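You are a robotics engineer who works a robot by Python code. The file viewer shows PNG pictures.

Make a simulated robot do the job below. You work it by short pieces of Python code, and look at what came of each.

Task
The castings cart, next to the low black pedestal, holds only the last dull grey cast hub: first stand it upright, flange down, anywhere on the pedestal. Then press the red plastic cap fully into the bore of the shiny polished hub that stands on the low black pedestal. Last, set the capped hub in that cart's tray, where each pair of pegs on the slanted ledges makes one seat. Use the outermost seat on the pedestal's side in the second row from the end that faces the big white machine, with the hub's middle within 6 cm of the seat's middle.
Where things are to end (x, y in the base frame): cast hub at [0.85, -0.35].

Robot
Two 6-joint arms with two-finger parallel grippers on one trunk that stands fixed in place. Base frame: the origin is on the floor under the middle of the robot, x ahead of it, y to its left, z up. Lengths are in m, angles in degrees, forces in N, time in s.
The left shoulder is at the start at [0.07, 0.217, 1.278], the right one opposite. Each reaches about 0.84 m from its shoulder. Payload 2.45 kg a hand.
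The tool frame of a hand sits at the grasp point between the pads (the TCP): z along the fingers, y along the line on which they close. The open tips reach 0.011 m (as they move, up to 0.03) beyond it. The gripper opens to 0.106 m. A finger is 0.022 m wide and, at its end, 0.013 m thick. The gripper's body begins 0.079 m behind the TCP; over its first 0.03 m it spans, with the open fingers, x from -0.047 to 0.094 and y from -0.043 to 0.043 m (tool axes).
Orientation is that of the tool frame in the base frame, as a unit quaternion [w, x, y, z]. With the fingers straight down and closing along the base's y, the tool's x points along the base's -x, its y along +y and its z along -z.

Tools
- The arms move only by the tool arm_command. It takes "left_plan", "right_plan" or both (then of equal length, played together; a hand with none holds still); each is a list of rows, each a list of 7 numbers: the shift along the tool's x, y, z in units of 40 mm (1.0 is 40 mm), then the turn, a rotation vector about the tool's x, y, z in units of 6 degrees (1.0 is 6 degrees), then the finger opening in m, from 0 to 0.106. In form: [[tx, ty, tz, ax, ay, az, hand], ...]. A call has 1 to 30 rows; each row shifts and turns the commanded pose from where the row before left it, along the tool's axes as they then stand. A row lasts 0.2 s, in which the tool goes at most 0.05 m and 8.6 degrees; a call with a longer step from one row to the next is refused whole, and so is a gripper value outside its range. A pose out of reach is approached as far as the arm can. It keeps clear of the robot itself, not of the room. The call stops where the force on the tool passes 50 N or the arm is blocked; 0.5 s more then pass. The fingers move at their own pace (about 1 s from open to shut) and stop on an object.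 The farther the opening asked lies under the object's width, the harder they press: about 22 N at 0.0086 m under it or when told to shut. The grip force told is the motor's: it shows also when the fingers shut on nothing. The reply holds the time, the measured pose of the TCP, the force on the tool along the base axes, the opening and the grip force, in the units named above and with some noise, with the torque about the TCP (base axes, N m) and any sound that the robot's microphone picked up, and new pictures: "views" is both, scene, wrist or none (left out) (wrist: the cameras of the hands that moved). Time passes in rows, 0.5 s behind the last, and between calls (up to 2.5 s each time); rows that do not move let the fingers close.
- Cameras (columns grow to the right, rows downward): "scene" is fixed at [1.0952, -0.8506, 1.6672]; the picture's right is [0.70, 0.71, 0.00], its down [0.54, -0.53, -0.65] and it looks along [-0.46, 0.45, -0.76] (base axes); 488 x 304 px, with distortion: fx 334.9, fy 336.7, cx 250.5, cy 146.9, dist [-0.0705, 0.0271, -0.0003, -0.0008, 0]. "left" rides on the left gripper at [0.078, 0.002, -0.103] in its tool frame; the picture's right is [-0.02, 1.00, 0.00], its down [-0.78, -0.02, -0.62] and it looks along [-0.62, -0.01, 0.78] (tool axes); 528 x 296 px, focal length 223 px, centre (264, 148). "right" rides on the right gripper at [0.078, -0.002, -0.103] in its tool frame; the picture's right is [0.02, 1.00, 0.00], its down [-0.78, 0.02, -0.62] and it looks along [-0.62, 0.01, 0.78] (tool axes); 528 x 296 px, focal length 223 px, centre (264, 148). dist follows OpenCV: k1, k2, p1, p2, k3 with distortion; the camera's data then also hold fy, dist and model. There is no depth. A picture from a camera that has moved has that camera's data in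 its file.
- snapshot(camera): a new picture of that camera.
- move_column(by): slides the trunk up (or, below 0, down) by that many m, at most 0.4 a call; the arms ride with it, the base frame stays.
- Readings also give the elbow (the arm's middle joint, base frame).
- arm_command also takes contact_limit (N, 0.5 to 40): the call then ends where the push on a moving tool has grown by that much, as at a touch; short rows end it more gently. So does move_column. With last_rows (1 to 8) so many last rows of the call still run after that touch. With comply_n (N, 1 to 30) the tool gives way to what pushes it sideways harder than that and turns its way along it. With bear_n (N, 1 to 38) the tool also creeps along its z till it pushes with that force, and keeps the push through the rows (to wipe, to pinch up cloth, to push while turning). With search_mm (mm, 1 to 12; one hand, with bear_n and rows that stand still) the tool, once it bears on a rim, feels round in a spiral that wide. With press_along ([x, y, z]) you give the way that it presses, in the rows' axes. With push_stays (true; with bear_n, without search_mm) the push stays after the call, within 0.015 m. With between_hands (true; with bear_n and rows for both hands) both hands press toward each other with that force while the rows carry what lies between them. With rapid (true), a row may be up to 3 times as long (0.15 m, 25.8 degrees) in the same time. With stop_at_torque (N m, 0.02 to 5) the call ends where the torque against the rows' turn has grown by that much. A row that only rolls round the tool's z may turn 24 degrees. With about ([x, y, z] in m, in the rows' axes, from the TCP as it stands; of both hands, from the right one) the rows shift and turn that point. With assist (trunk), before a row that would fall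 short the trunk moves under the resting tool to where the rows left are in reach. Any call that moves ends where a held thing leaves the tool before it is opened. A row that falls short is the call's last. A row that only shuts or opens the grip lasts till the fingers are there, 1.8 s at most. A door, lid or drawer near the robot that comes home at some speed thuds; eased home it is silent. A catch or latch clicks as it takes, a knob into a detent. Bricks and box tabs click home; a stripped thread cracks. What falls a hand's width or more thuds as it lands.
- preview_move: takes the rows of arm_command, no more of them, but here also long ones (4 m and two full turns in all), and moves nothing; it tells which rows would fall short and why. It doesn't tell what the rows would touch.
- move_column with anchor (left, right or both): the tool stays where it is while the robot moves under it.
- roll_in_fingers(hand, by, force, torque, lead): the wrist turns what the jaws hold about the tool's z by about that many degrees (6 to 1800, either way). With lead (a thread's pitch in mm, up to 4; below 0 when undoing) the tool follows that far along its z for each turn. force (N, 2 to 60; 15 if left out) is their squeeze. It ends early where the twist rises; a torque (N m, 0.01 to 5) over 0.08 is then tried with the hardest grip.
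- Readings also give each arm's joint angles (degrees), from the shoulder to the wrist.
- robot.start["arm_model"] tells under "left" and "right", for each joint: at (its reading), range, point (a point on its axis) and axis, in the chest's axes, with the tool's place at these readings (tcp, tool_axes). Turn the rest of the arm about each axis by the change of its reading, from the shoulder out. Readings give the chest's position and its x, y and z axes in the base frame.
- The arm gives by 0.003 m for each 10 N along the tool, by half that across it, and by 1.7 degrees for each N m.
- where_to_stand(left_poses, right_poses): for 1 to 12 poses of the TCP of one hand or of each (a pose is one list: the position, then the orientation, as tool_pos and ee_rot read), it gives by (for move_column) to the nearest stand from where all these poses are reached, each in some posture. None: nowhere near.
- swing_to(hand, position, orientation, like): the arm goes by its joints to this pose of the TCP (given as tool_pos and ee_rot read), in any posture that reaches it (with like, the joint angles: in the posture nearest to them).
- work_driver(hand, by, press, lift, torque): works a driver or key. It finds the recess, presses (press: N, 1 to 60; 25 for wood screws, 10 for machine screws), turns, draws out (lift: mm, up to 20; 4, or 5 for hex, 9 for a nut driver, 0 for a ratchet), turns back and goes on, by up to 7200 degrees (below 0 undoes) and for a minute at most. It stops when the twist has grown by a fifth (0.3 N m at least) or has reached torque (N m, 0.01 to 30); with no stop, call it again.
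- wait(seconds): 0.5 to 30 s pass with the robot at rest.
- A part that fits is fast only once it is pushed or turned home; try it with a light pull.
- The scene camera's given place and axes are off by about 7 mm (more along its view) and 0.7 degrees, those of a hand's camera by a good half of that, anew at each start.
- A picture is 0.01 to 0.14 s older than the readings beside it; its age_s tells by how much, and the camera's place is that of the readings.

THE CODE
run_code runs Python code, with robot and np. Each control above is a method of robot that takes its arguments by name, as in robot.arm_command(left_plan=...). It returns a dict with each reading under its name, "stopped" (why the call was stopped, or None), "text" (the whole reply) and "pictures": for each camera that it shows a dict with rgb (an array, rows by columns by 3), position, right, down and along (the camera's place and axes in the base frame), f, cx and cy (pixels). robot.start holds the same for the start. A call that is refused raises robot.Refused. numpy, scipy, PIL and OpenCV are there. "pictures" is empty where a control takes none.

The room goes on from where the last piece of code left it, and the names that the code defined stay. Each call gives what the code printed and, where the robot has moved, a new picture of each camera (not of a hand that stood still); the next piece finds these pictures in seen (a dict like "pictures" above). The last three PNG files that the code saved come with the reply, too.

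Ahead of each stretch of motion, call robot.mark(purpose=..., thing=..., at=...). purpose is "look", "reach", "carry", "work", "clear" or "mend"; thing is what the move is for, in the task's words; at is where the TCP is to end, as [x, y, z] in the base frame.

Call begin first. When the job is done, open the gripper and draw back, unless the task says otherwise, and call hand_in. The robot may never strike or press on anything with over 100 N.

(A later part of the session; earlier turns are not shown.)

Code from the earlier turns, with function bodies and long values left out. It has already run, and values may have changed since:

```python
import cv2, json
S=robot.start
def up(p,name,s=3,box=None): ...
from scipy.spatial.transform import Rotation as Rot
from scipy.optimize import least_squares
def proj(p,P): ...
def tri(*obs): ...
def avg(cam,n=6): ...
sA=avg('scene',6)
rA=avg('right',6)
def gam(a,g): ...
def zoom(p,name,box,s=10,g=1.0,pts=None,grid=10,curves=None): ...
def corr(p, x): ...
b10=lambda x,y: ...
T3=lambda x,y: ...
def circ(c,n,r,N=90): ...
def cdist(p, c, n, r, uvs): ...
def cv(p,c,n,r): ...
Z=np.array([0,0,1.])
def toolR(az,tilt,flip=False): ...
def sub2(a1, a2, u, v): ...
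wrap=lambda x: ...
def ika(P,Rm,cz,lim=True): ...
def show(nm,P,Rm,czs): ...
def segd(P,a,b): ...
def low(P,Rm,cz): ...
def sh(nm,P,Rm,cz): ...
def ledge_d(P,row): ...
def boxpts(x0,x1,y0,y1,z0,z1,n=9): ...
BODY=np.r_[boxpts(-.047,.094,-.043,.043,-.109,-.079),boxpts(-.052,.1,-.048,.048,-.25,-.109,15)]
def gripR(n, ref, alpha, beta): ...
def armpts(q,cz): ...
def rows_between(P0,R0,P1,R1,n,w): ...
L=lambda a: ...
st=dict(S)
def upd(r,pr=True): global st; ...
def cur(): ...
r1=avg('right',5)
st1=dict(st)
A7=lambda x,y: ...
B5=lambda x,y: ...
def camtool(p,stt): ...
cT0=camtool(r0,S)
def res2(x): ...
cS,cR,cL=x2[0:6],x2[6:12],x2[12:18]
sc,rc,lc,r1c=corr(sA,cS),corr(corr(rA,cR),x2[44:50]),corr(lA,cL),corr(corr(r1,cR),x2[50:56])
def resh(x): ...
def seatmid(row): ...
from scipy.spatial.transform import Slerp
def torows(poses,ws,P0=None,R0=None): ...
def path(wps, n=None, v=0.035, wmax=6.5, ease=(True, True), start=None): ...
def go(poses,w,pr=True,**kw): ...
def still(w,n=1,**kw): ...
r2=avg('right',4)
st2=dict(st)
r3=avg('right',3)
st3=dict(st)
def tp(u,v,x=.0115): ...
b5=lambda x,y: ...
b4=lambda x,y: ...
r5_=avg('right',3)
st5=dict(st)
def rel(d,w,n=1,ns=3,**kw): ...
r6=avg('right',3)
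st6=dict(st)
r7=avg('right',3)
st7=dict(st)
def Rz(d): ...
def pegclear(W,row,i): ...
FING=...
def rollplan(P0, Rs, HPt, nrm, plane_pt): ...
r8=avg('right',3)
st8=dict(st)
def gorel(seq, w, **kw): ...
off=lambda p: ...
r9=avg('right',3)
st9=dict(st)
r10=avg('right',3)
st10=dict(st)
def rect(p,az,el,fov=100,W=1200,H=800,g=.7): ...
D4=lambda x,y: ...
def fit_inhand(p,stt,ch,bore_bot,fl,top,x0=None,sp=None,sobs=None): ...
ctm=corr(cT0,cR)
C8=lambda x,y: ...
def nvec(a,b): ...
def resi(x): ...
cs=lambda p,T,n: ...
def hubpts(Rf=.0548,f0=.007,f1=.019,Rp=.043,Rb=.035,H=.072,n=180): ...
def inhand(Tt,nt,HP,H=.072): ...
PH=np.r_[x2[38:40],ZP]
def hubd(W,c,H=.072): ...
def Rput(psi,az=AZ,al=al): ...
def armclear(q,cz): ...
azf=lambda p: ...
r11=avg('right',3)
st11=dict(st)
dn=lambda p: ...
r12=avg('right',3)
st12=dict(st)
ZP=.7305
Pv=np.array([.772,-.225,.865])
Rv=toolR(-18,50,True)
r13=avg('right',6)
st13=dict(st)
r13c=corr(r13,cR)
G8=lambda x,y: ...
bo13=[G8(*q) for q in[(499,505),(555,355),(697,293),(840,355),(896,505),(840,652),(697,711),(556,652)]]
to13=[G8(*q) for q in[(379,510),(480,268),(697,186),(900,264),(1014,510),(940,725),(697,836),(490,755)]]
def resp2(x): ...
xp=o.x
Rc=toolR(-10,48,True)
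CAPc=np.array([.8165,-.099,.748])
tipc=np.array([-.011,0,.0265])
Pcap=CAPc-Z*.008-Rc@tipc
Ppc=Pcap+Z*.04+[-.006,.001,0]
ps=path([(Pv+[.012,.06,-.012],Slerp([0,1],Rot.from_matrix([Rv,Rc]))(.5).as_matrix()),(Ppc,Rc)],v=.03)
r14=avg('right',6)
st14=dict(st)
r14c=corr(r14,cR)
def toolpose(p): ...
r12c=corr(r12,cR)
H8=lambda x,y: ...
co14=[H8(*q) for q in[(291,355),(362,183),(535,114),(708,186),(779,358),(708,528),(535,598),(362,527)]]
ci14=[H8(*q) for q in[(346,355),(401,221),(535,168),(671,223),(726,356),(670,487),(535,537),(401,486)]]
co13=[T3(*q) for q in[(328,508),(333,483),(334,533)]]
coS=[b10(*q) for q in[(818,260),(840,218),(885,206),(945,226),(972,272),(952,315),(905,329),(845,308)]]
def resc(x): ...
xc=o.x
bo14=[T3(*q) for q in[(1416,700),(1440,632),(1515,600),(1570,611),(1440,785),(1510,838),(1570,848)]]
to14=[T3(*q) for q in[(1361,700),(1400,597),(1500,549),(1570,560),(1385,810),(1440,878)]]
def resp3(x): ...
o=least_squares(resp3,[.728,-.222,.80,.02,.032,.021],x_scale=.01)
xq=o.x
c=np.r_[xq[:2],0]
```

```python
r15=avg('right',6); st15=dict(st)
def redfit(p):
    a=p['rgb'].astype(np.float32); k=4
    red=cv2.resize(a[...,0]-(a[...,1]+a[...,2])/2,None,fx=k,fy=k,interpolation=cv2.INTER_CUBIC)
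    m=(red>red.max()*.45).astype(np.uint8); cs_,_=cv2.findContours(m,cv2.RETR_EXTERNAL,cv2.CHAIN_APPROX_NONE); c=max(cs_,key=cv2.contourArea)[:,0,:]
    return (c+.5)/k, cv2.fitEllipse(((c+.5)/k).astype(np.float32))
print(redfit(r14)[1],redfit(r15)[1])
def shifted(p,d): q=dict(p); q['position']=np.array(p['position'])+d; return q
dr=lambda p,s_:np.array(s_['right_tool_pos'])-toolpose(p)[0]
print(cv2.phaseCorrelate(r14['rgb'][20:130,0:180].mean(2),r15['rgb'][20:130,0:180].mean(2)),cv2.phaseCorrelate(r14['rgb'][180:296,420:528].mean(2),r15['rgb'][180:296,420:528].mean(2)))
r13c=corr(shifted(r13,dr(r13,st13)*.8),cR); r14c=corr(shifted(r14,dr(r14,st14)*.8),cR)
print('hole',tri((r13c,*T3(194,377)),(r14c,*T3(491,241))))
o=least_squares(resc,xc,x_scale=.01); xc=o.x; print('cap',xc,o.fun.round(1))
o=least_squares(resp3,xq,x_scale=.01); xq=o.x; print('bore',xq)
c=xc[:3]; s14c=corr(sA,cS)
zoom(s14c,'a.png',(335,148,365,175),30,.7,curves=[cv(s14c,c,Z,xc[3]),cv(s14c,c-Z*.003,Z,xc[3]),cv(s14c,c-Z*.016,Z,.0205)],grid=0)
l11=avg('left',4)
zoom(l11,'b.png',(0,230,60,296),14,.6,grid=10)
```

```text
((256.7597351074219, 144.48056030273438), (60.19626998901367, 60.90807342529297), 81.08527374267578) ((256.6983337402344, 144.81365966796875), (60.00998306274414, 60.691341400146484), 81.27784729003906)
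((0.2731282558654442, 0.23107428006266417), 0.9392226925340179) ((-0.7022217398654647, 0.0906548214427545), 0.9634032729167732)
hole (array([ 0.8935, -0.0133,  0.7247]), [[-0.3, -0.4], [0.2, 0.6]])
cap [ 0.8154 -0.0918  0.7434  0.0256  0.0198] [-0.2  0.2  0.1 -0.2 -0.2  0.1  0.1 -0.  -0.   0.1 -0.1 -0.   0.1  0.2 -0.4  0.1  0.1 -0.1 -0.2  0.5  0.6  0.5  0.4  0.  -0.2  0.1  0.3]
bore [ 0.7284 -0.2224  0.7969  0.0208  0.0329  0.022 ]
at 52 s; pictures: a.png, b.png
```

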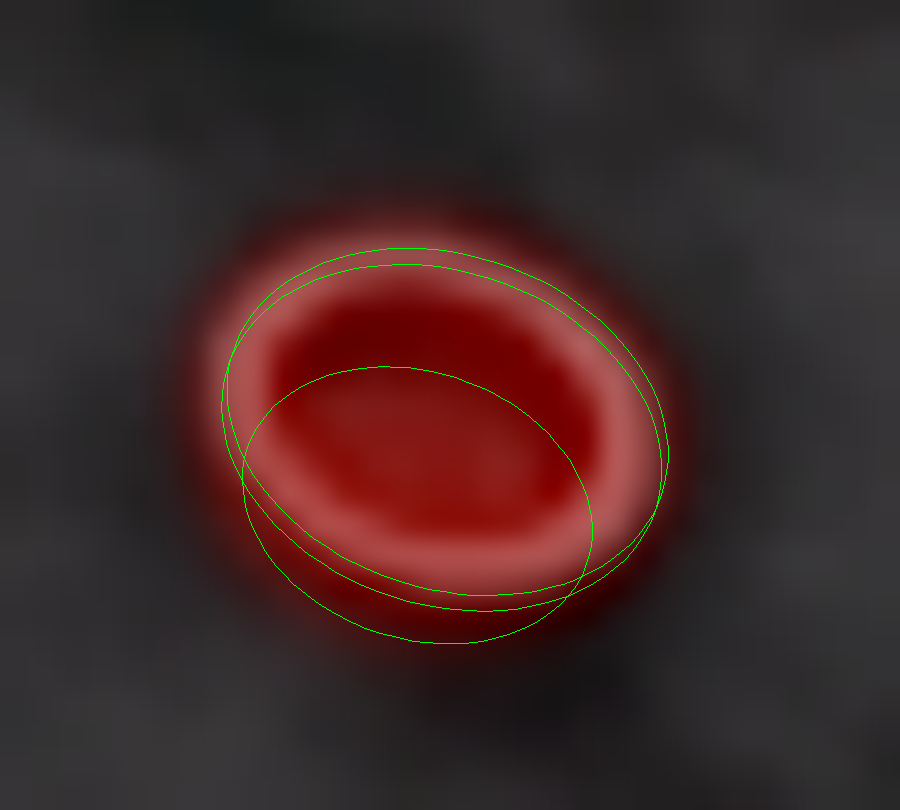

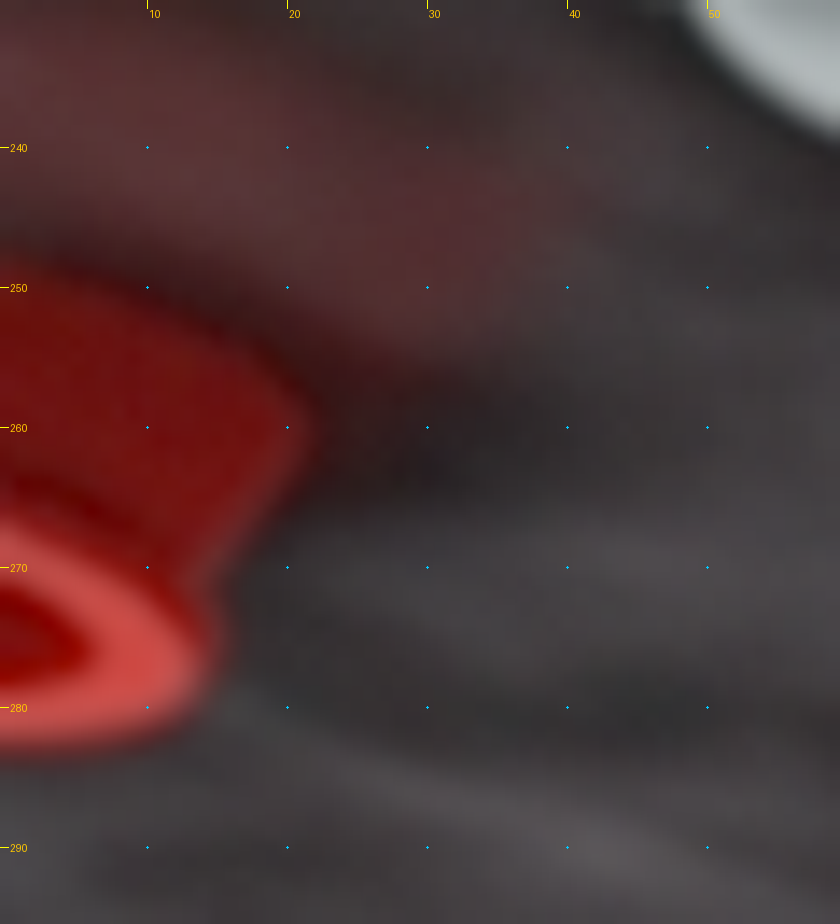

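```python
l11c=corr(l11,cL)
for H_ in(.014,.018,.022):
    A=proj(l11c,circ(xc[:3],Z,.0256)); B=proj(l11c,circ(xc[:3]-Z*H_,Z,.0205)); print(H_,A[A[:,0].argmax()],B[B[:,0].argmax()],B[B[:,0].argmax()]-A[A[:,0].argmax()])
CAPc=xc[:3].copy()
Pcap=CAPc-Z*.0085-Rc@tipc
robot.mark(purpose='reach',thing='red plastic cap',at=L(Pcap))
P0,R0=cur()
ps=path([(Pcap+Z*.012,Rc)],n=3,ease=(True,False))
r=go(ps,.068)
r=gorel([(Pcap+Z*.012,Rc)]+[(Pcap+Z*z,Rc) for z in(.008,.004,0)],.068,contact_limit=5)
print(cur()[0]-Pcap)
r16=avg('right',4); st16=dict(st); r16c=corr(r16,cR)
zoom(r16c,'a.png',(190,80,350,210),7,.8,curves=[cv(r16c,CAPc,Z,xc[3])])
print(redfit(r16)[1])
```

```text
0.014 [ 27.8001 263.5533] [ 32.2384 250.8148] [  4.4383 -12.7385]
0.018 [ 27.8001 263.5533] [ 34.8461 247.647 ] [  7.046  -15.9063]
0.022 [ 27.8001 263.5533] [ 37.3959 244.5495] [  9.5958 -19.0038]
t 53.4 stop None P [0.8049, -0.0909, 0.772] q [57.8, -15.9, 0.0, 42.8, -27.4, -56.7, -154.5] F [0.2, -0.5, 0.1] M [-0.04, -0.03, 0.0] w 0.0675 0.2 cz [0.0041, 0.001, 1.0121] elb [0.3272, -0.1354, 0.8879] []
t 54.6 stop None P [0.8039, -0.091, 0.7595] q [57.2, -15.7, 0.0, 41.6, -27.7, -55.1, -153.9] F [-0.3, -0.1, 0.3] M [-0.02, -0.01, 0.01] w 0.0677 0.1 cz [0.004, 0.001, 1.0121] elb [0.3241, -0.1324, 0.8823] []
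[ 0.0006 -0.0014 -0.0013]
((265.909912109375, 135.31887817382812), (75.97969055175781, 77.37992858886719), 90.21391296386719)
at 55 s; pictures: scene, right, a.png
```

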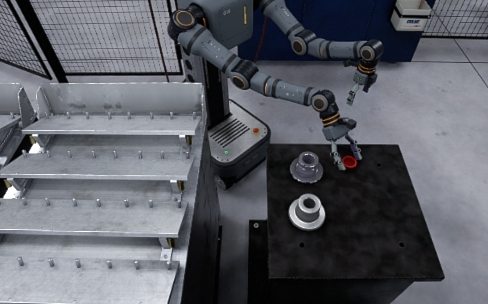

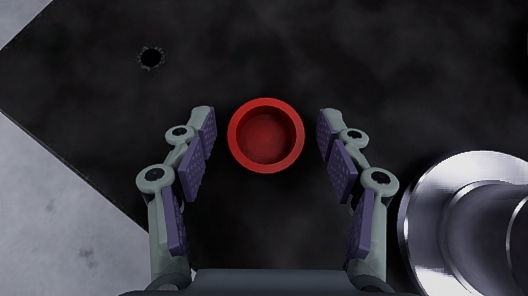

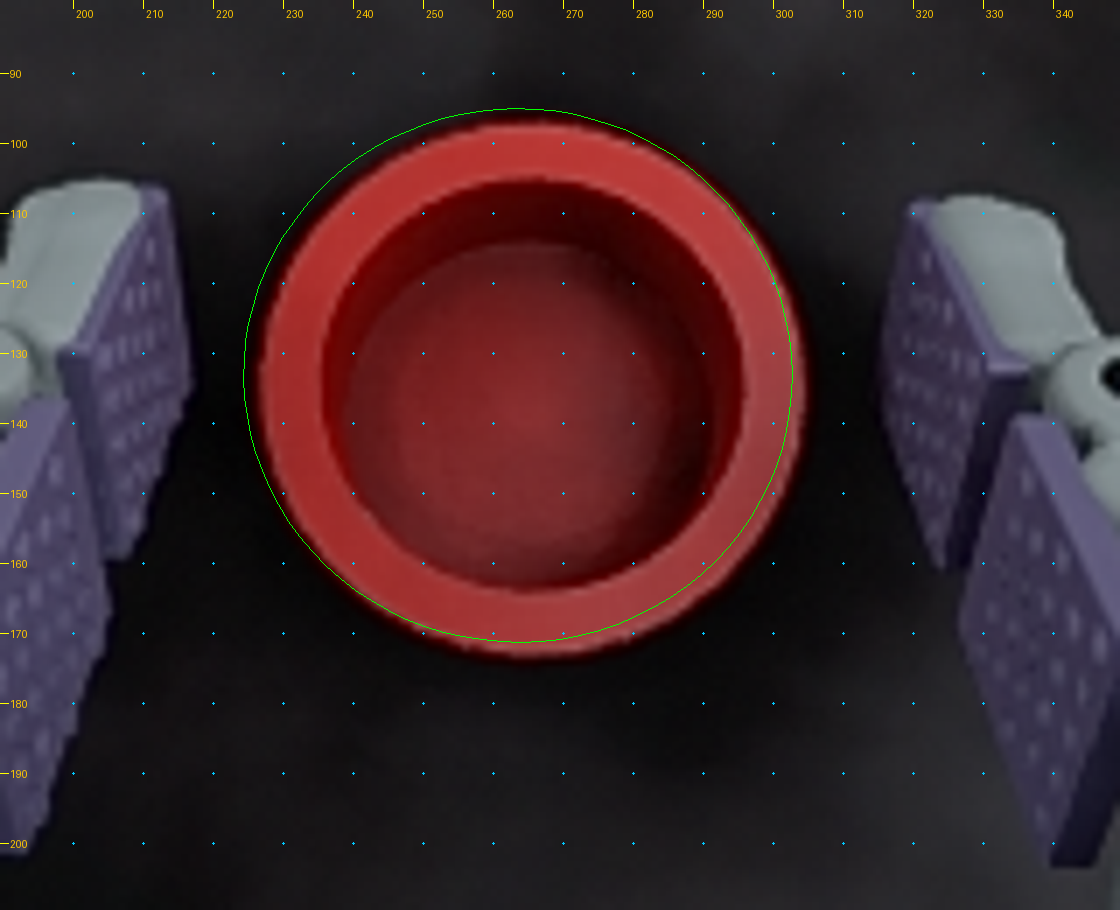

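```python
r=still(.045)
r17=avg('right',4); st17=dict(st)
c_=dict(ctm); c_['rgb']=r17['rgb']
def ring_pts(p,thr=.45):
    return redfit(p)[0][::12]
def capfit(p,R_,n0):
    pts=ring_pts(p)
    o=least_squares(lambda x:cdist(ctm,x,n0,R_,pts),[-.004,0,.02],x_scale=.01,loss='soft_l1'); return o.x,np.std(o.fun)
P0,R0=cur(); ncap=R0.T@Z
ct17,e_=capfit(r17,.0256,ncap); print('cap in tool',ct17,e_,'world',P0+R0@ct17,redfit(r17)[1])
zoom(c_,'a.png',(190,80,350,210),7,.8,curves=[cv(ctm,ct17,ncap,.0256)])
```

```text
t 55.3 stop None P [0.8039, -0.0908, 0.7597] q [57.3, -15.8, 0.0, 41.5, -27.7, -55.2, -153.9] F [0.1, 0.8, -0.3] M [-0.01, -0.03, 0.03] w 0.049 7.4 cz [0.004, 0.001, 1.0121] elb [0.3241, -0.1324, 0.8823] []
cap in tool [-0.0063 -0.0005  0.0225] 0.6392119163160358 world [ 0.8163 -0.0923  0.7399] ((266.0175476074219, 134.28594970703125), (75.3660659790039, 76.2216567993164), 21.162185668945312)
at 55 s; pictures: scene, right, a.png
```

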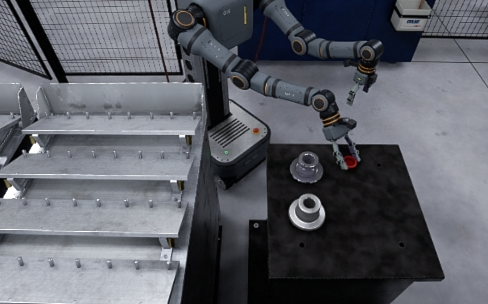

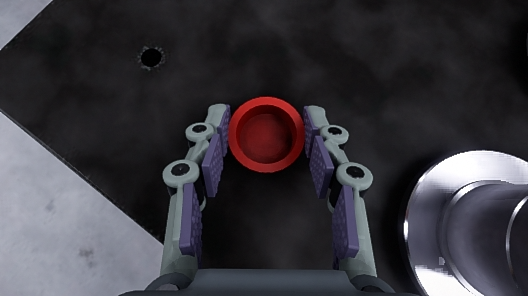

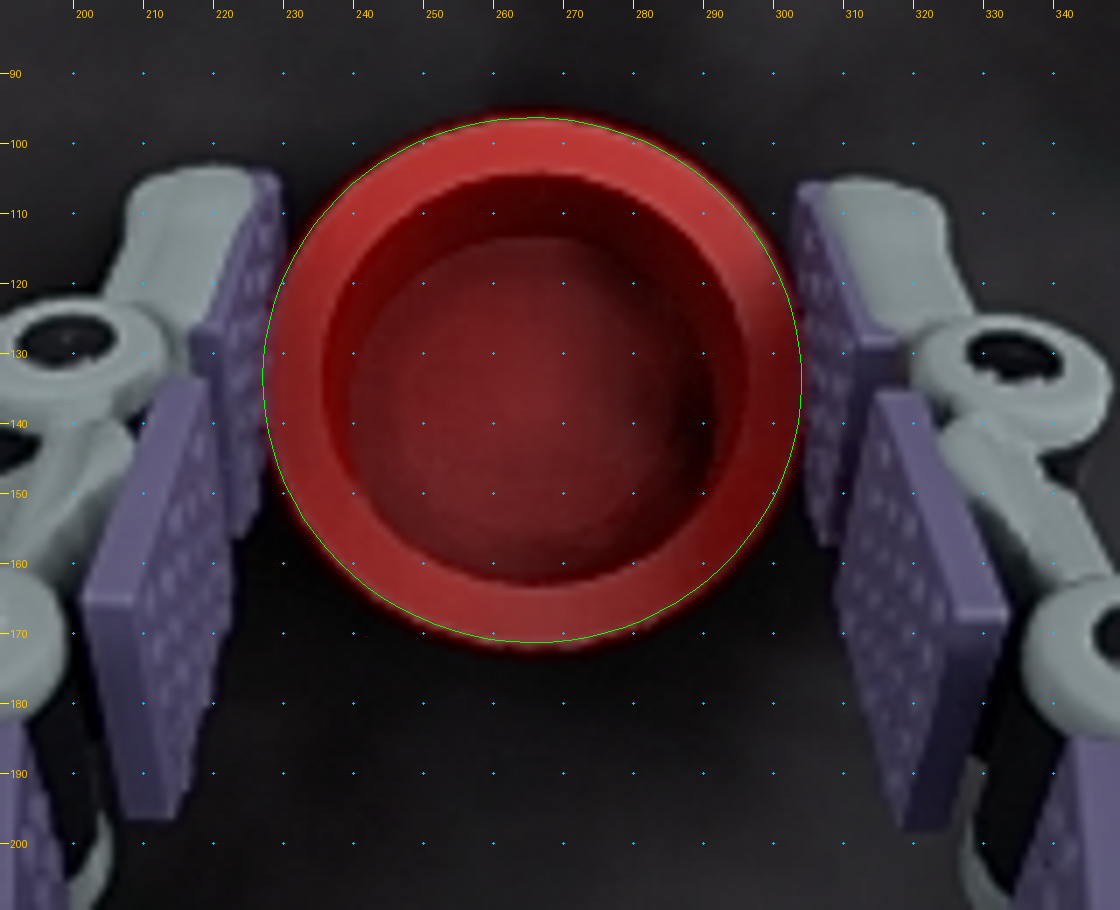

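```python
ct17,e_=capfit(r17,.0249,ncap); print(ct17)
PB=xq[:3].copy(); HC=.019
Rb=toolR(-20,48,True)
Pb=PB+Z*(HC+.011)-Rb@ct17
P0,R0=cur()
sl_=Slerp([0,1],Rot.from_matrix([R0,Rb]))
ps=path([(P0+[-.006,-.008,.045],sl_(.1).as_matrix()),(np.array([.765,-.145,.85]),sl_(.55).as_matrix()),(Pb+[.008,.012,.008],Rb),(Pb,Rb)],v=.03)
CP=np.r_[circ(ct17,ncap,.025,24),circ(ct17-ncap*HC,ncap,.021,24),FING-np.sign(FING[:,1:2])*[0,.01,0]]
for P,Rm in ps: print(P,np.round(low(P,Rm,1.012)).astype(int),round(hubd(P+BODY@Rm.T,np.r_[PH[:2],.726]),3),round(hubd(P+CP@Rm.T,np.r_[PB[:2],.726]),3),round(armclear(low(P,Rm,1.012),1.012),3))
robot.mark(purpose='carry',thing='red plastic cap',at=L(Pb-Z*.022))
r=go(ps+[ps[-1]]*2,.041); cmd=ps[-1]
print(cur()[0]-Pb)
r18=avg('right',6); s18=avg('scene',4); st18=dict(st); r18c=corr(r18,cR)
zoom(r18c,'a.png',(190,70,350,220),7,.8,curves=[cv(r18c,PB,Z,xq[4]),cv(r18c,[PB[0],PB[1],xp[5]],Z,xp[6])])
up(gam(s18['rgb'],.75),'c.png',10,(265,110,365,195))
```

```text
[-0.004  -0.0006  0.0191]
[ 0.8033 -0.0916  0.7733] [  59  -16    0   41  -27  -56 -154] 0.069 0.051 0.199
[ 0.7998 -0.0963  0.7965] [  58  -16    0   46  -27  -60 -155] 0.071 0.055 0.2
[ 0.7925 -0.1061  0.8194] [  57  -16    0   51  -27  -65 -157] 0.076 0.05 0.2
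[ 0.7792 -0.1246  0.8407] [  55  -15    0   59  -27  -71 -159] 0.083 0.041 0.198
[ 0.7645 -0.1457  0.85  ] [  52  -15    0   67  -27  -75 -160] 0.087 0.031 0.194
[ 0.7497 -0.1686  0.8504] [  49  -13    0   73  -26  -77 -161] 0.088 0.018 0.189
[ 0.7343 -0.1932  0.8506] [  46  -11    0   79  -26  -80 -162] 0.092 0.018 0.182
[ 0.7227 -0.2111  0.8493] [  44  -10    0   83  -25  -81 -163] 0.095 0.016 0.172
[ 0.7174 -0.219   0.8427] [  42   -9    0   84  -23  -81 -163] 0.092 0.01 0.166
t 58.3 stop None P [0.7182, -0.2196, 0.8422] q [42.2, -8.7, 0.0, 85.6, -23.9, -81.9, -163.4] F [0.2, 0.5, -0.3] M [0.01, -0.01, -0.02] w 0.049 16.3 cz [0.0037, 0.0007, 1.0121] elb [0.2905, -0.1738, 0.8156] []
[ 0.0008 -0.0006 -0.0005]
at 58 s; pictures: scene, right, a.png, c.png
```

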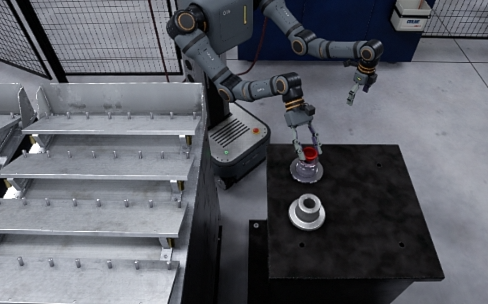

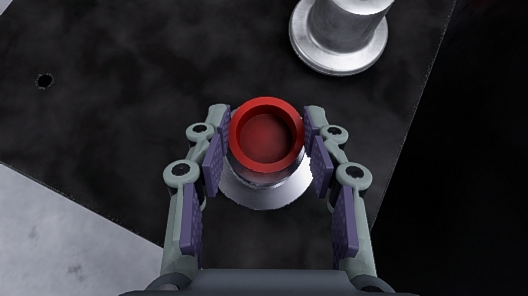

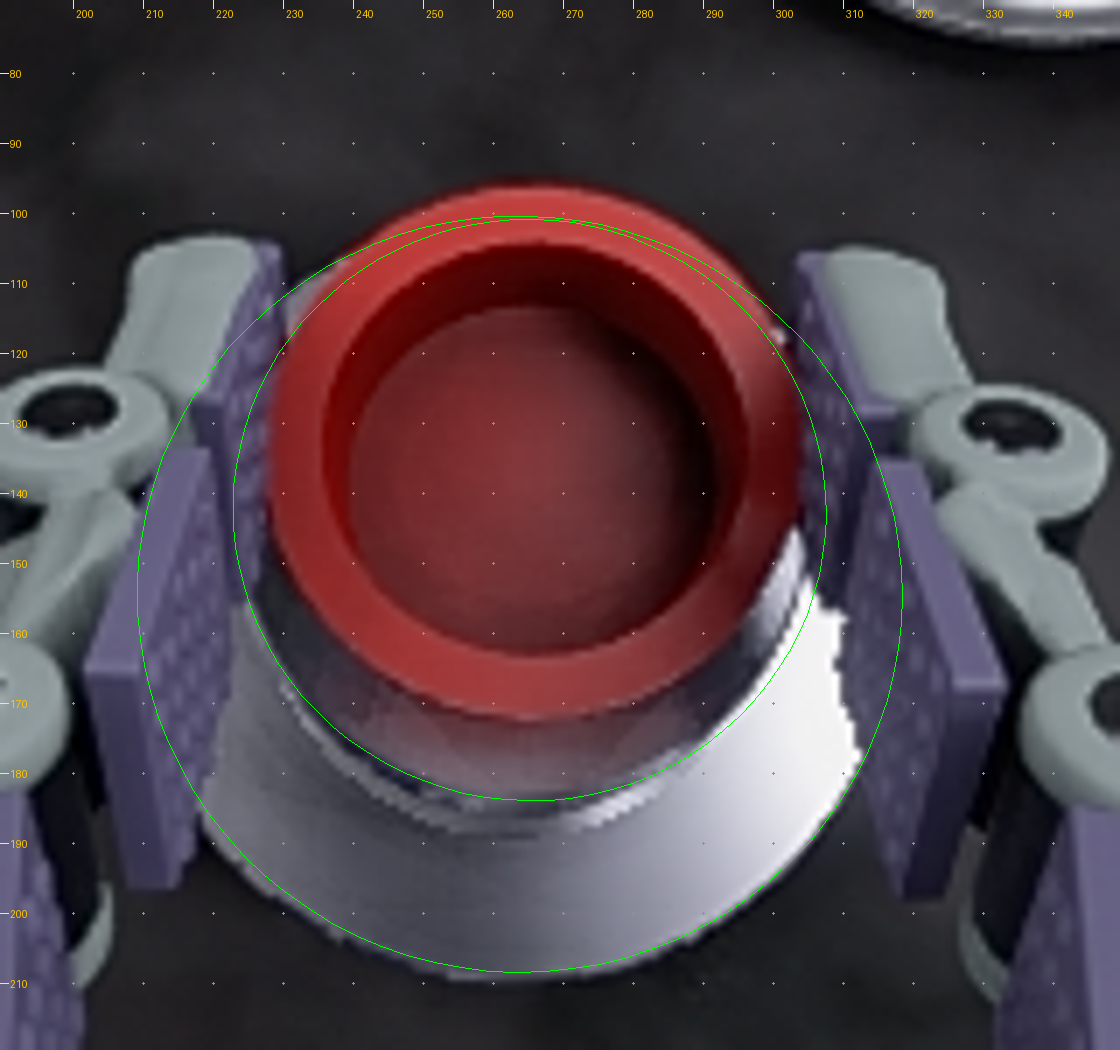

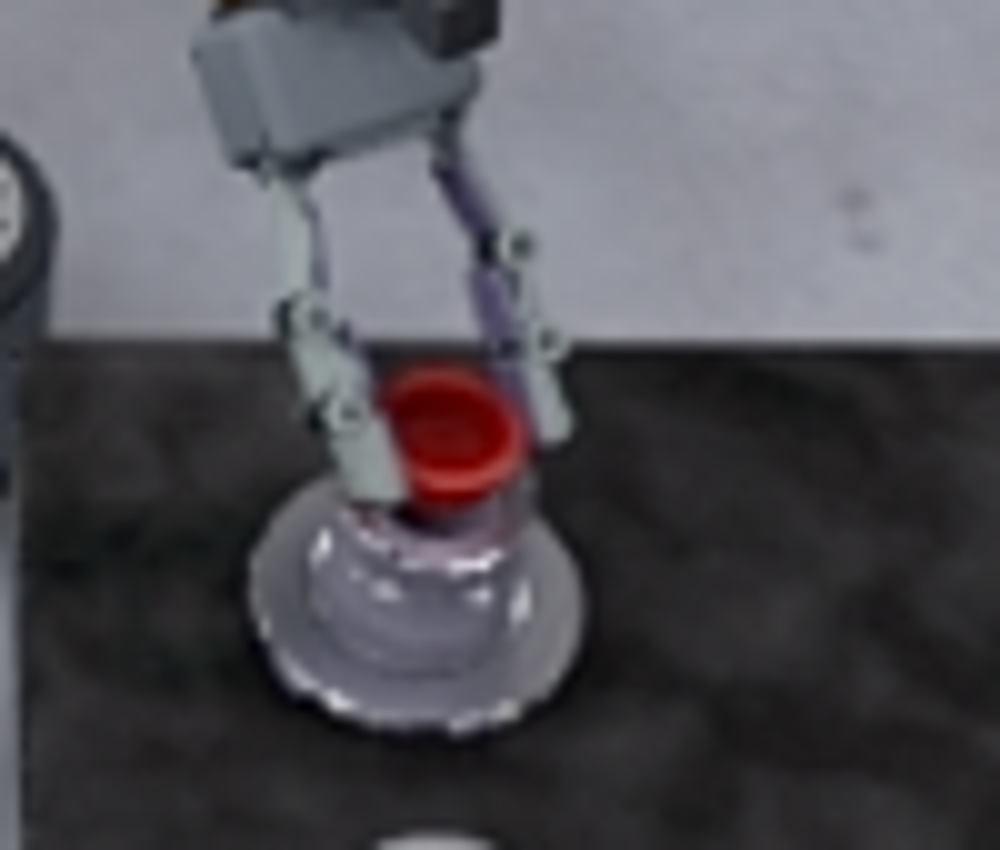

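```python
J7=lambda x,y:(190+x/7,70+y/7)
fl18=[J7(*q) for q in[(205,818),(340,938),(520,979),(700,938),(858,770),(290,302),(350,258)]]
Pm,Rm=cur(); Rm=Rot.from_matrix([Rm,toolpose(r18)[1],Rb]).mean().as_matrix(); zt_=Rm.T@Z
capt,e_=capfit(r18,.0249,zt_); print('cap',capt,e_)
o=least_squares(lambda x:cdist(ctm,Rm.T@np.array([x[0],x[1],x[2]]),zt_,.0556,fl18),np.r_[PB[:2],.743]-Pm,x_scale=.01); print('flange',Pm+o.x,o.fun.round(1))
dcap=o.x[:2]-(Rm@capt)[:2]; d2=PB[:2]-(Pm+Rm@capt)[:2]; print('offset by flange',dcap,'by earlier fit',d2)
dxy=np.r_[(dcap*.65+d2*.35),0]
seq=[cmd,(cmd[0]+dxy-Z*.003,Rb)]+[(cmd[0]+dxy-Z*z,Rb) for z in np.arange(.006,.0271,.002)]
r=gorel(seq,.041,contact_limit=6)
print(r['text'].split('right_tool_pos')[1])
P0,R0=cur(); print('cap top',P0+R0@capt,'rim',PB)
r19=avg('right',6); s19=avg('scene',4); st19=dict(st); r19c=corr(r19,cR)
zoom(r19c,'a.png',(190,70,350,220),7,.8,curves=[cv(ctm,capt,zt_,.0249)])
up(gam(s19['rgb'],.75),'c.png',10,(265,110,365,195))
```

```text
cap [-0.0147  0.0014  0.0384] 9.29491346409159
flange [ 0.7287 -0.223   0.742 ] [-0.1  0.2 -0.2  0.4 -0.3 -0.5  0.5]
offset by flange [-0.0066  0.0044] by earlier fit [-0.0069  0.005 ]
t 60.7 stop stopped in row 9 (right hand): the force on the tool changed by as much as was asked; the commanded pose now lies on the row's line, as far along as the tool got P [0.7106, -0.2151, 0.8302] q [39.8, -9.6, 0.0, 87.2, -24.8, -80.9, -163.3] F [-0.6, 0.6, 0.1] M [0.03, -0.02, -0.03] w 0.049 16.6 cz [0.0043, 0.0006, 1.0125] elb [0.2795, -0.1651, 0.8062] []
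: [0.7106, -0.2151, 0.8302]
right_ee_rot: [0.071, 0.899, -0.16, 0.401]
right_force: [-0.6, 0.6, 0.1]
right_moment: [0.03, -0.02, -0.03]
right_width: 0.049
right_grasp_force: 16.6
right_joint angles: [39.8, -9.6, 0.0, 87.2, -24.8, -80.9, -163.3]
right_elbow: [0.2795, -0.1651, 0.8062]
right joints allow a turn about the tool's z of: [330.0, -10.0]
trunk travel left (down, up): [-0.486, 0.454]
chest position: [0.0043, 0.0006, 1.0125]
chest axes: [[1.0, 0.0001, -0.0039], [-0.0001, 1.0, -0.0003], [0.0039, 0.0003, 1.0]]
stopped in row 9 (right hand): the force on the tool changed by as much as was asked; the commanded pose now lies on the row's line, as far along as the tool got
cap top [ 0.7277 -0.2229  0.7936] rim [ 0.7284 -0.2224  0.7969]
at 61 s; pictures: scene, right, a.png, c.png
```

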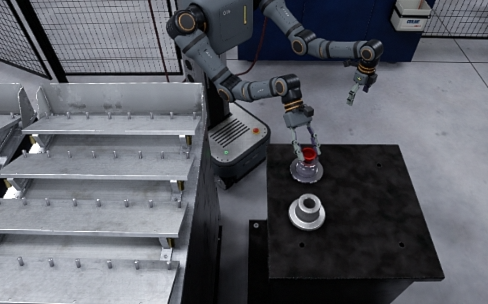

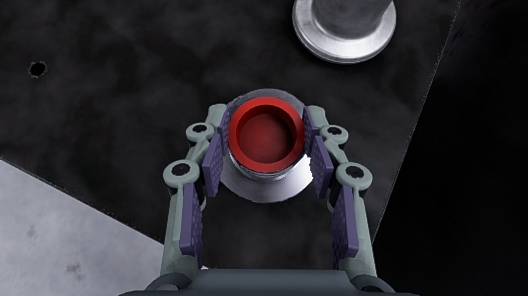

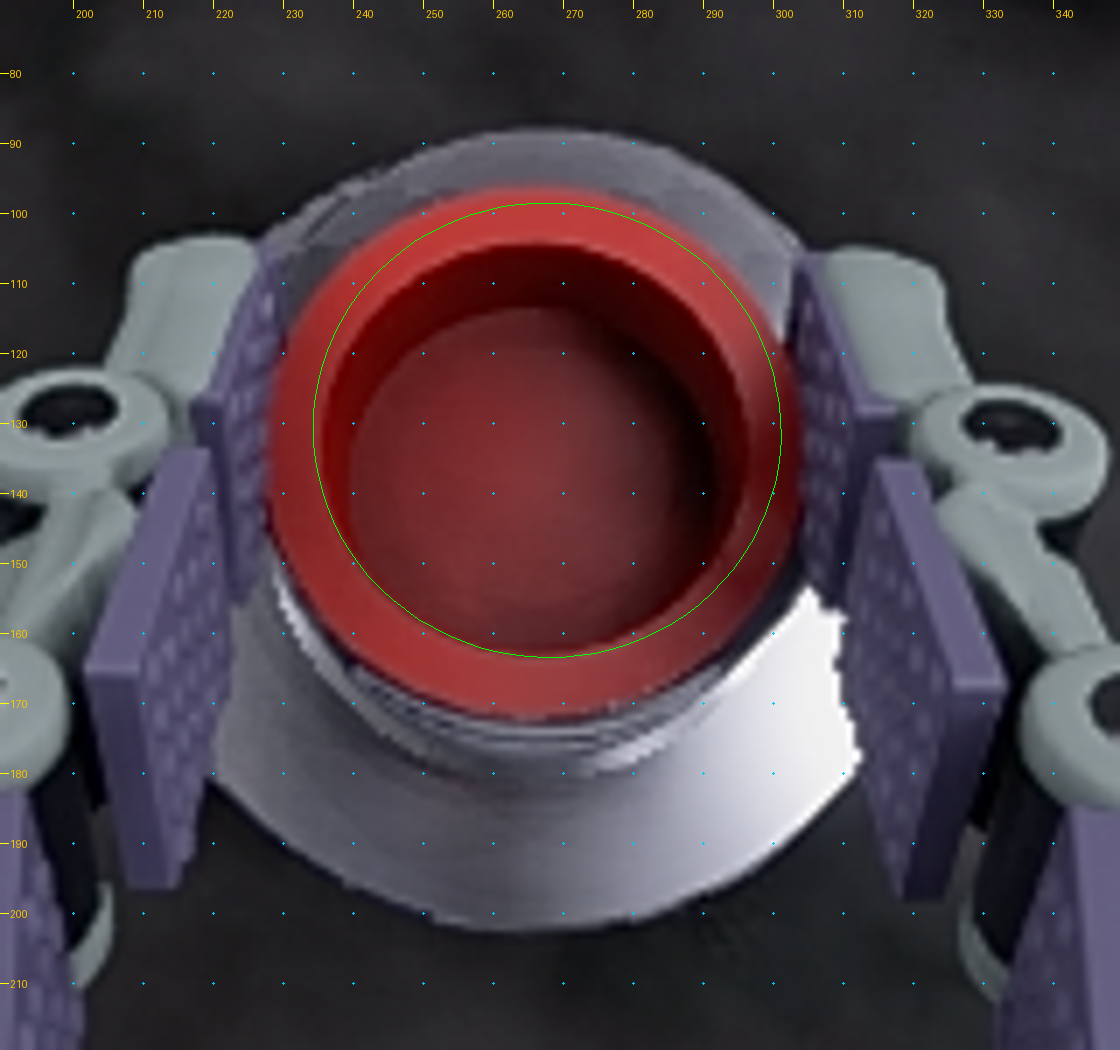

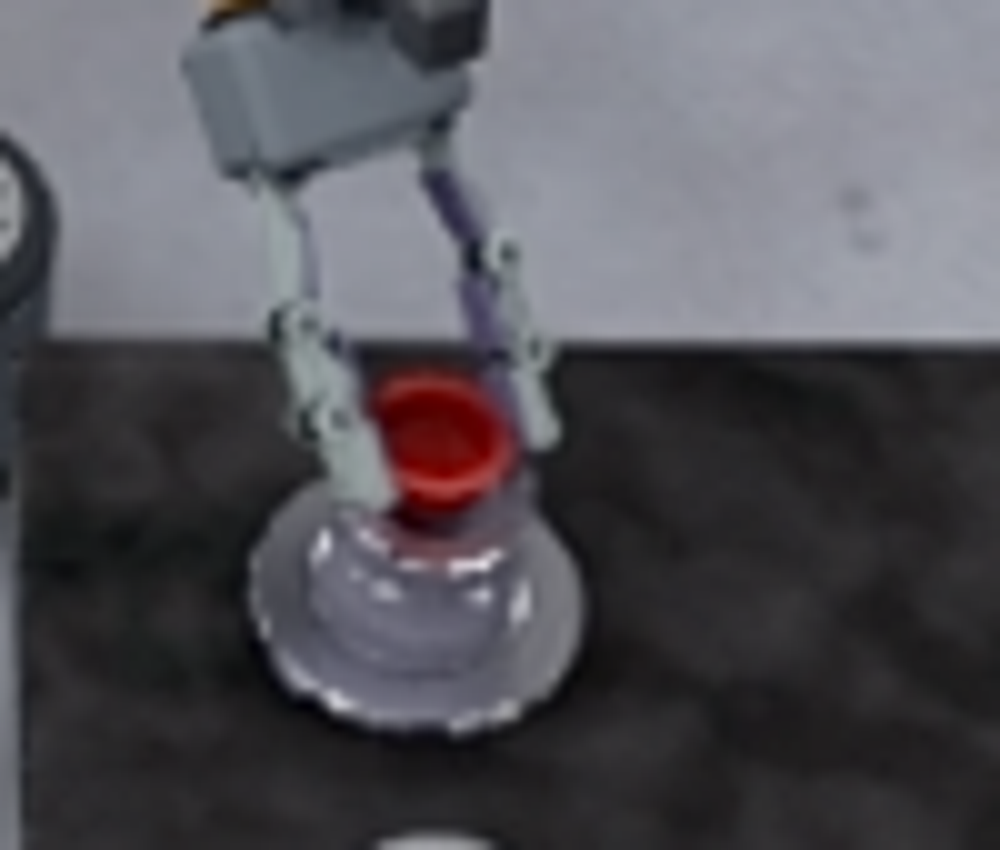

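```python
fl19=[J7(*q) for q in[(215,785),(350,885),(525,932),(700,893),(858,765),(262,240),(390,163),(545,127),(700,162),(805,248)]]
co19=[J7(*q) for q in[(268,450),(345,262),(535,187),(725,263),(803,452),(725,640),(532,719),(343,637)]]
Pm,Rm=cur(); Rm=Rot.from_matrix([Rm,toolpose(r19)[1],Rb]).mean().as_matrix(); zt_=Rm.T@Z
o1=least_squares(lambda x:cdist(ctm,x,zt_,.0249,co19),ct17,x_scale=.01); capt=o1.x; print('cap',capt,ct17,o1.fun.round(1))
o=least_squares(lambda x:cdist(ctm,Rm.T@np.array([x[0],x[1],x[2]]),zt_,.0556,fl19),np.r_[PB[:2],.743]-Pm,x_scale=.01); print('flange',Pm+o.x,o.fun.round(1))
dcap=o.x[:2]-(Rm@capt)[:2]; d2=PB[:2]-(Pm+Rm@capt)[:2]; print('offset by flange',dcap,'by earlier fit',d2,'cap top',Pm+Rm@capt)
assert np.std(o1.fun)<1 and np.std(o.fun)<1 and np.linalg.norm(dcap-d2)<.0025
dxy=np.r_[dcap*.75+d2*.25,0]
robot.mark(purpose='mend',thing='red plastic cap',at=L(Pm+dxy-Z*.01))
seq=[(Pm,Rm),(Pm+Z*.002+dxy*.25,Rm),(Pm+Z*.0025+dxy*.75,Rm),(Pm+Z*.002+dxy,Rm)]+[(Pm+dxy-Z*z,Rm) for z in np.arange(.001,.0161,.0015)]
r=gorel(seq,.041,contact_limit=7)
P0,R0=cur(); print('cap top',P0+R0@capt,'rim',PB,P0-Pm-dxy)
r20=avg('right',6); s20=avg('scene',4); st20=dict(st); r20c=corr(r20,cR)
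c_=dict(ctm); c_['rgb']=r20['rgb']
zoom(c_,'a.png',(190,70,350,220),7,.8,curves=[cv(ctm,capt,zt_,.0249)])
up(gam(s20['rgb'],.75),'c.png',10,(265,110,365,195))
```

```text
cap [-0.0037 -0.0003  0.0184] [-0.004  -0.0006  0.0191] [-0.5  0.1  0.2  0.2 -0.4 -0.1  0.5  0. ]
flange [ 0.728  -0.2225  0.7446] [ 0.5 -0.2  0.4 -0.1 -0.3 -0.8 -0.7  1.   1.1 -0.9]
offset by flange [ 0.0067 -0.0039] by earlier fit [ 0.0072 -0.0038] cap top [ 0.7213 -0.2186  0.8152]
t 62.9 stop stopped in row 8 (right hand): the force on the tool changed by as much as was asked; the commanded pose now lies on the row's line, as far along as the tool got P [0.7173, -0.2187, 0.8313] q [40.5, -8.9, 0.0, 85.7, -24.1, -79.8, -162.7] F [0.0, -0.1, 1.9] M [0.0, -0.02, -0.02] w 0.049 17.1 cz [0.0043, 0.0005, 1.0126] elb [0.2856, -0.1745, 0.8081] []
cap top [ 0.7281 -0.2223  0.8164] rim [ 0.7284 -0.2224  0.7969] [-0.0001  0.0002  0.0011]
at 63 s; pictures: scene, right, a.png, c.png
```

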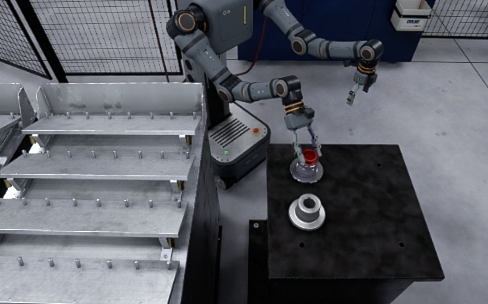

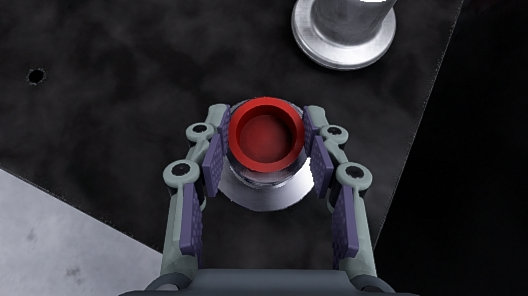

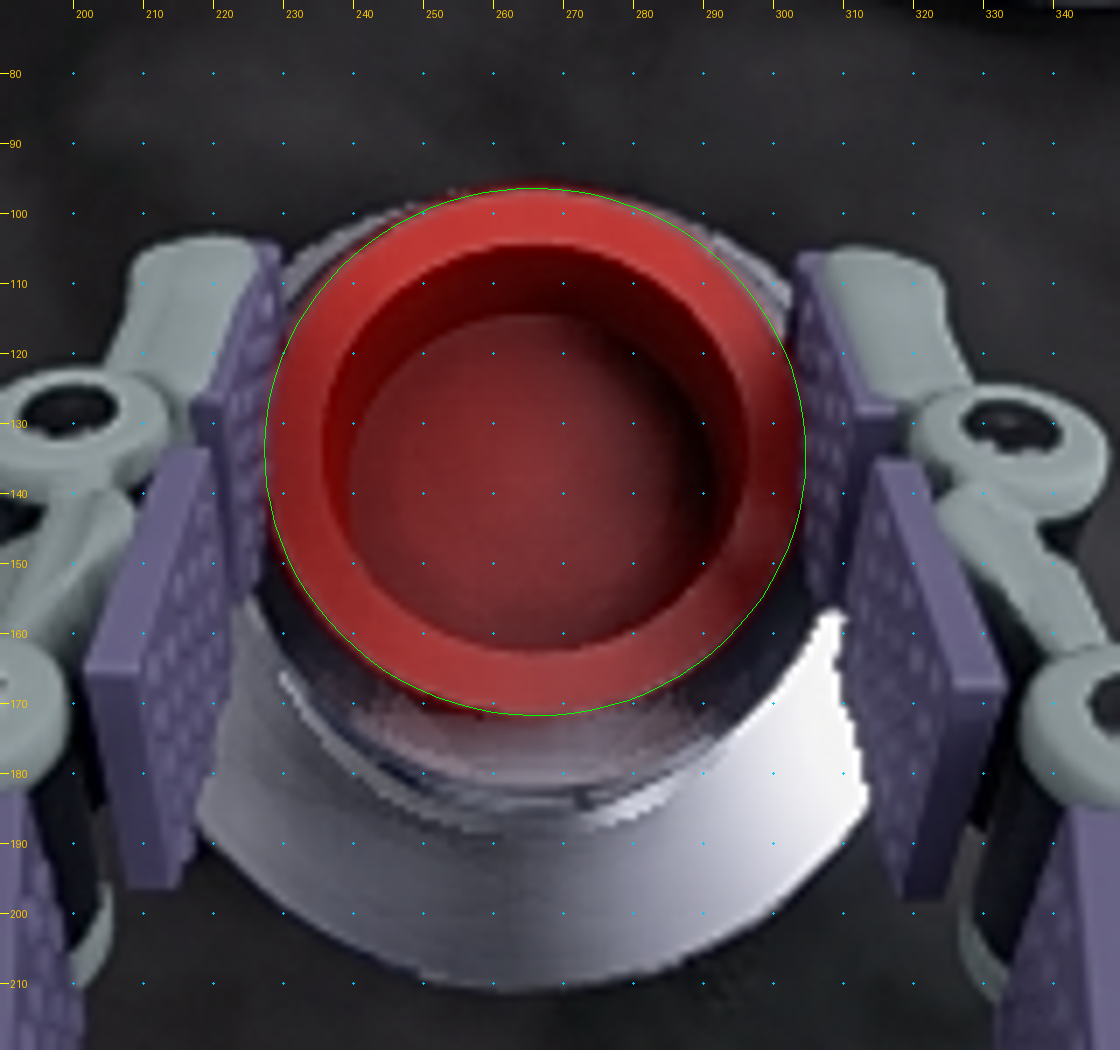

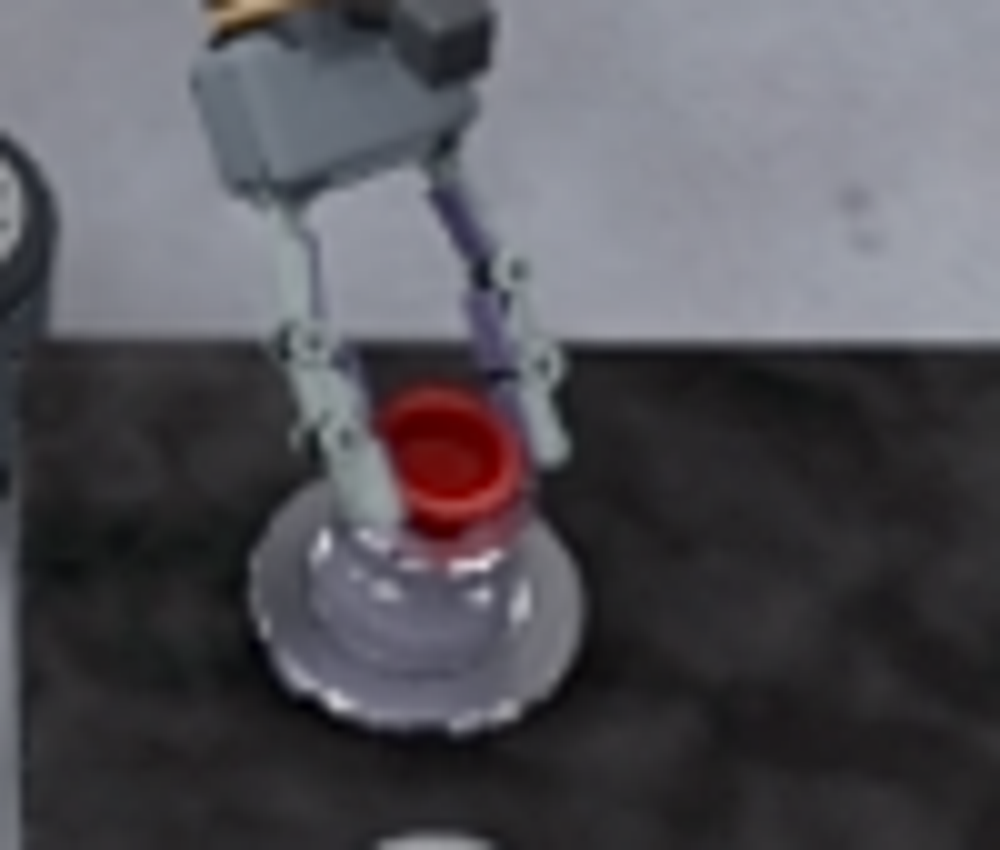

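```python
from scipy.ndimage import map_coordinates, gaussian_filter1d
def edges(img,C,idx,half=2.5,sign=0):
    out=[]; ctr=C[:-1].mean(0); s=np.arange(-half,half+.01,.1)
    for i in idx:
        t_=C[(i+1)%(len(C)-1)]-C[(i-1)%(len(C)-1)]; t_/=np.linalg.norm(t_); nn=np.array([t_[1],-t_[0]])
        if nn@(C[i]-ctr)<0: nn=-nn
        pr=np.mean([map_coordinates(img,((C[i]+k*t_+s[:,None]*nn)-.5)[:,::-1].T,order=3) for k in(-1,0,1)],0)
        d=np.gradient(gaussian_filter1d(pr,2)); d=np.abs(d) if sign==0 else d*sign
        j=d.argmax()
        if 1<j<len(s)-2: out.append(C[i]+s[j]*nn)
    return np.array(out)
def tilt_n(n,a,b): return Rot.from_rotvec(np.array([0,a,0])+b*np.cross([0,1,0],n)).apply(n)
def capmeas(p,n0,c0):
    Rr=p['rgb'][...,0].astype(float); red=Rr-p['rgb'][...,1:].mean(2); Gc=p['rgb'][...,1].astype(float)
    ei=edges(Gc,proj(ctm,circ(c0,n0,.0194,72)),range(72),2,+1)
    Cb=proj(ctm,circ(c0-n0*.0175,n0,.0188,72)); ib=[i for i in range(72) if Cb[i,1]<Cb[:,1].mean()-3 and Cb[i,0]<283]
    eb=edges(Gc,Cb,ib,2.5,-1)
    return ei,eb
n17=cur()[1].T@Z
res_={}
for nm,p in(('17',r17),('18',r18),('19',r19),('20',r20)):
    ei,eb=capmeas(p,ncap,capt); res_[nm]=(ei,eb)
    o1=least_squares(lambda x:cdist(ctm,x,ncap,.0194,ei),capt,x_scale=.01,loss='soft_l1',f_scale=.3)
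    o2=least_squares(lambda x:cdist(ctm,o1.x-tilt_n(ncap,x[0],x[1])*.0175,ncap,.0186,eb),[0,0],x_scale=.1,loss='soft_l1',f_scale=.3)
    print(nm,o1.x,round(np.std(o1.fun),2),np.degrees(o2.x),round(np.std(o2.fun),2),len(eb))
Pm,Rm=cur(); Rm=Rot.from_matrix([Rm,toolpose(r20)[1],Rb]).mean().as_matrix(); zt_=Rm.T@Z
print('vertical vs cap normal at pick',np.degrees(np.cross(ncap,zt_)))
Gy=r20['rgb'].mean(2)
Cf=proj(ctm,circ(Rm.T@(np.r_[PB[:2],.7435]-Pm),zt_,.0556,120))
idx=[i for i in range(120) if (Cf[i,1]>189 or (Cf[i,1]<111 and (233<Cf[i,0]<246 or 287<Cf[i,0]<300)))]
ef=edges(Gy,Cf,idx,2.5,-1)
o=least_squares(lambda x:cdist(ctm,Rm.T@x,zt_,.0556,ef),np.r_[PB[:2],.743]-Pm,x_scale=.01,loss='soft_l1',f_scale=.3); print('flange',Pm+o.x,np.std(o.fun),'cap top',Pm+Rm@o1.x)
fx=o.x; top_t=Rm.T@np.r_[fx[:2],.797-Pm[2]]
c_=dict(ctm); c_['rgb']=r20['rgb']
zoom(c_,'a.png',(205,85,325,220),9,.7,curves=[cv(ctm,Rm.T@fx,zt_,.0556),cv(ctm,top_t,zt_,.032)],pts=np.r_[ef,ei[::3],eb]-.5,grid=0)
```

```text
17 [-0.003  -0.0004  0.0173] 0.11 [ 1.0934 -0.1646] 0.26 25
18 [-0.003  -0.0005  0.0174] 0.11 [1.528  0.0292] 0.7 25
19 [-0.0031 -0.0005  0.0176] 0.12 [ 0.444  -0.2513] 0.78 25
20 [-0.0034 -0.0004  0.018 ] 0.2 [-1.3178 -0.3264] 0.61 25
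vertical vs cap normal at pick [ 0.049  -0.5452  0.0572]
flange [ 0.7283 -0.2231  0.7443] 0.3107462230451551 cap top [ 0.728  -0.2221  0.8168]
at 63 s; pictures: a.png
```

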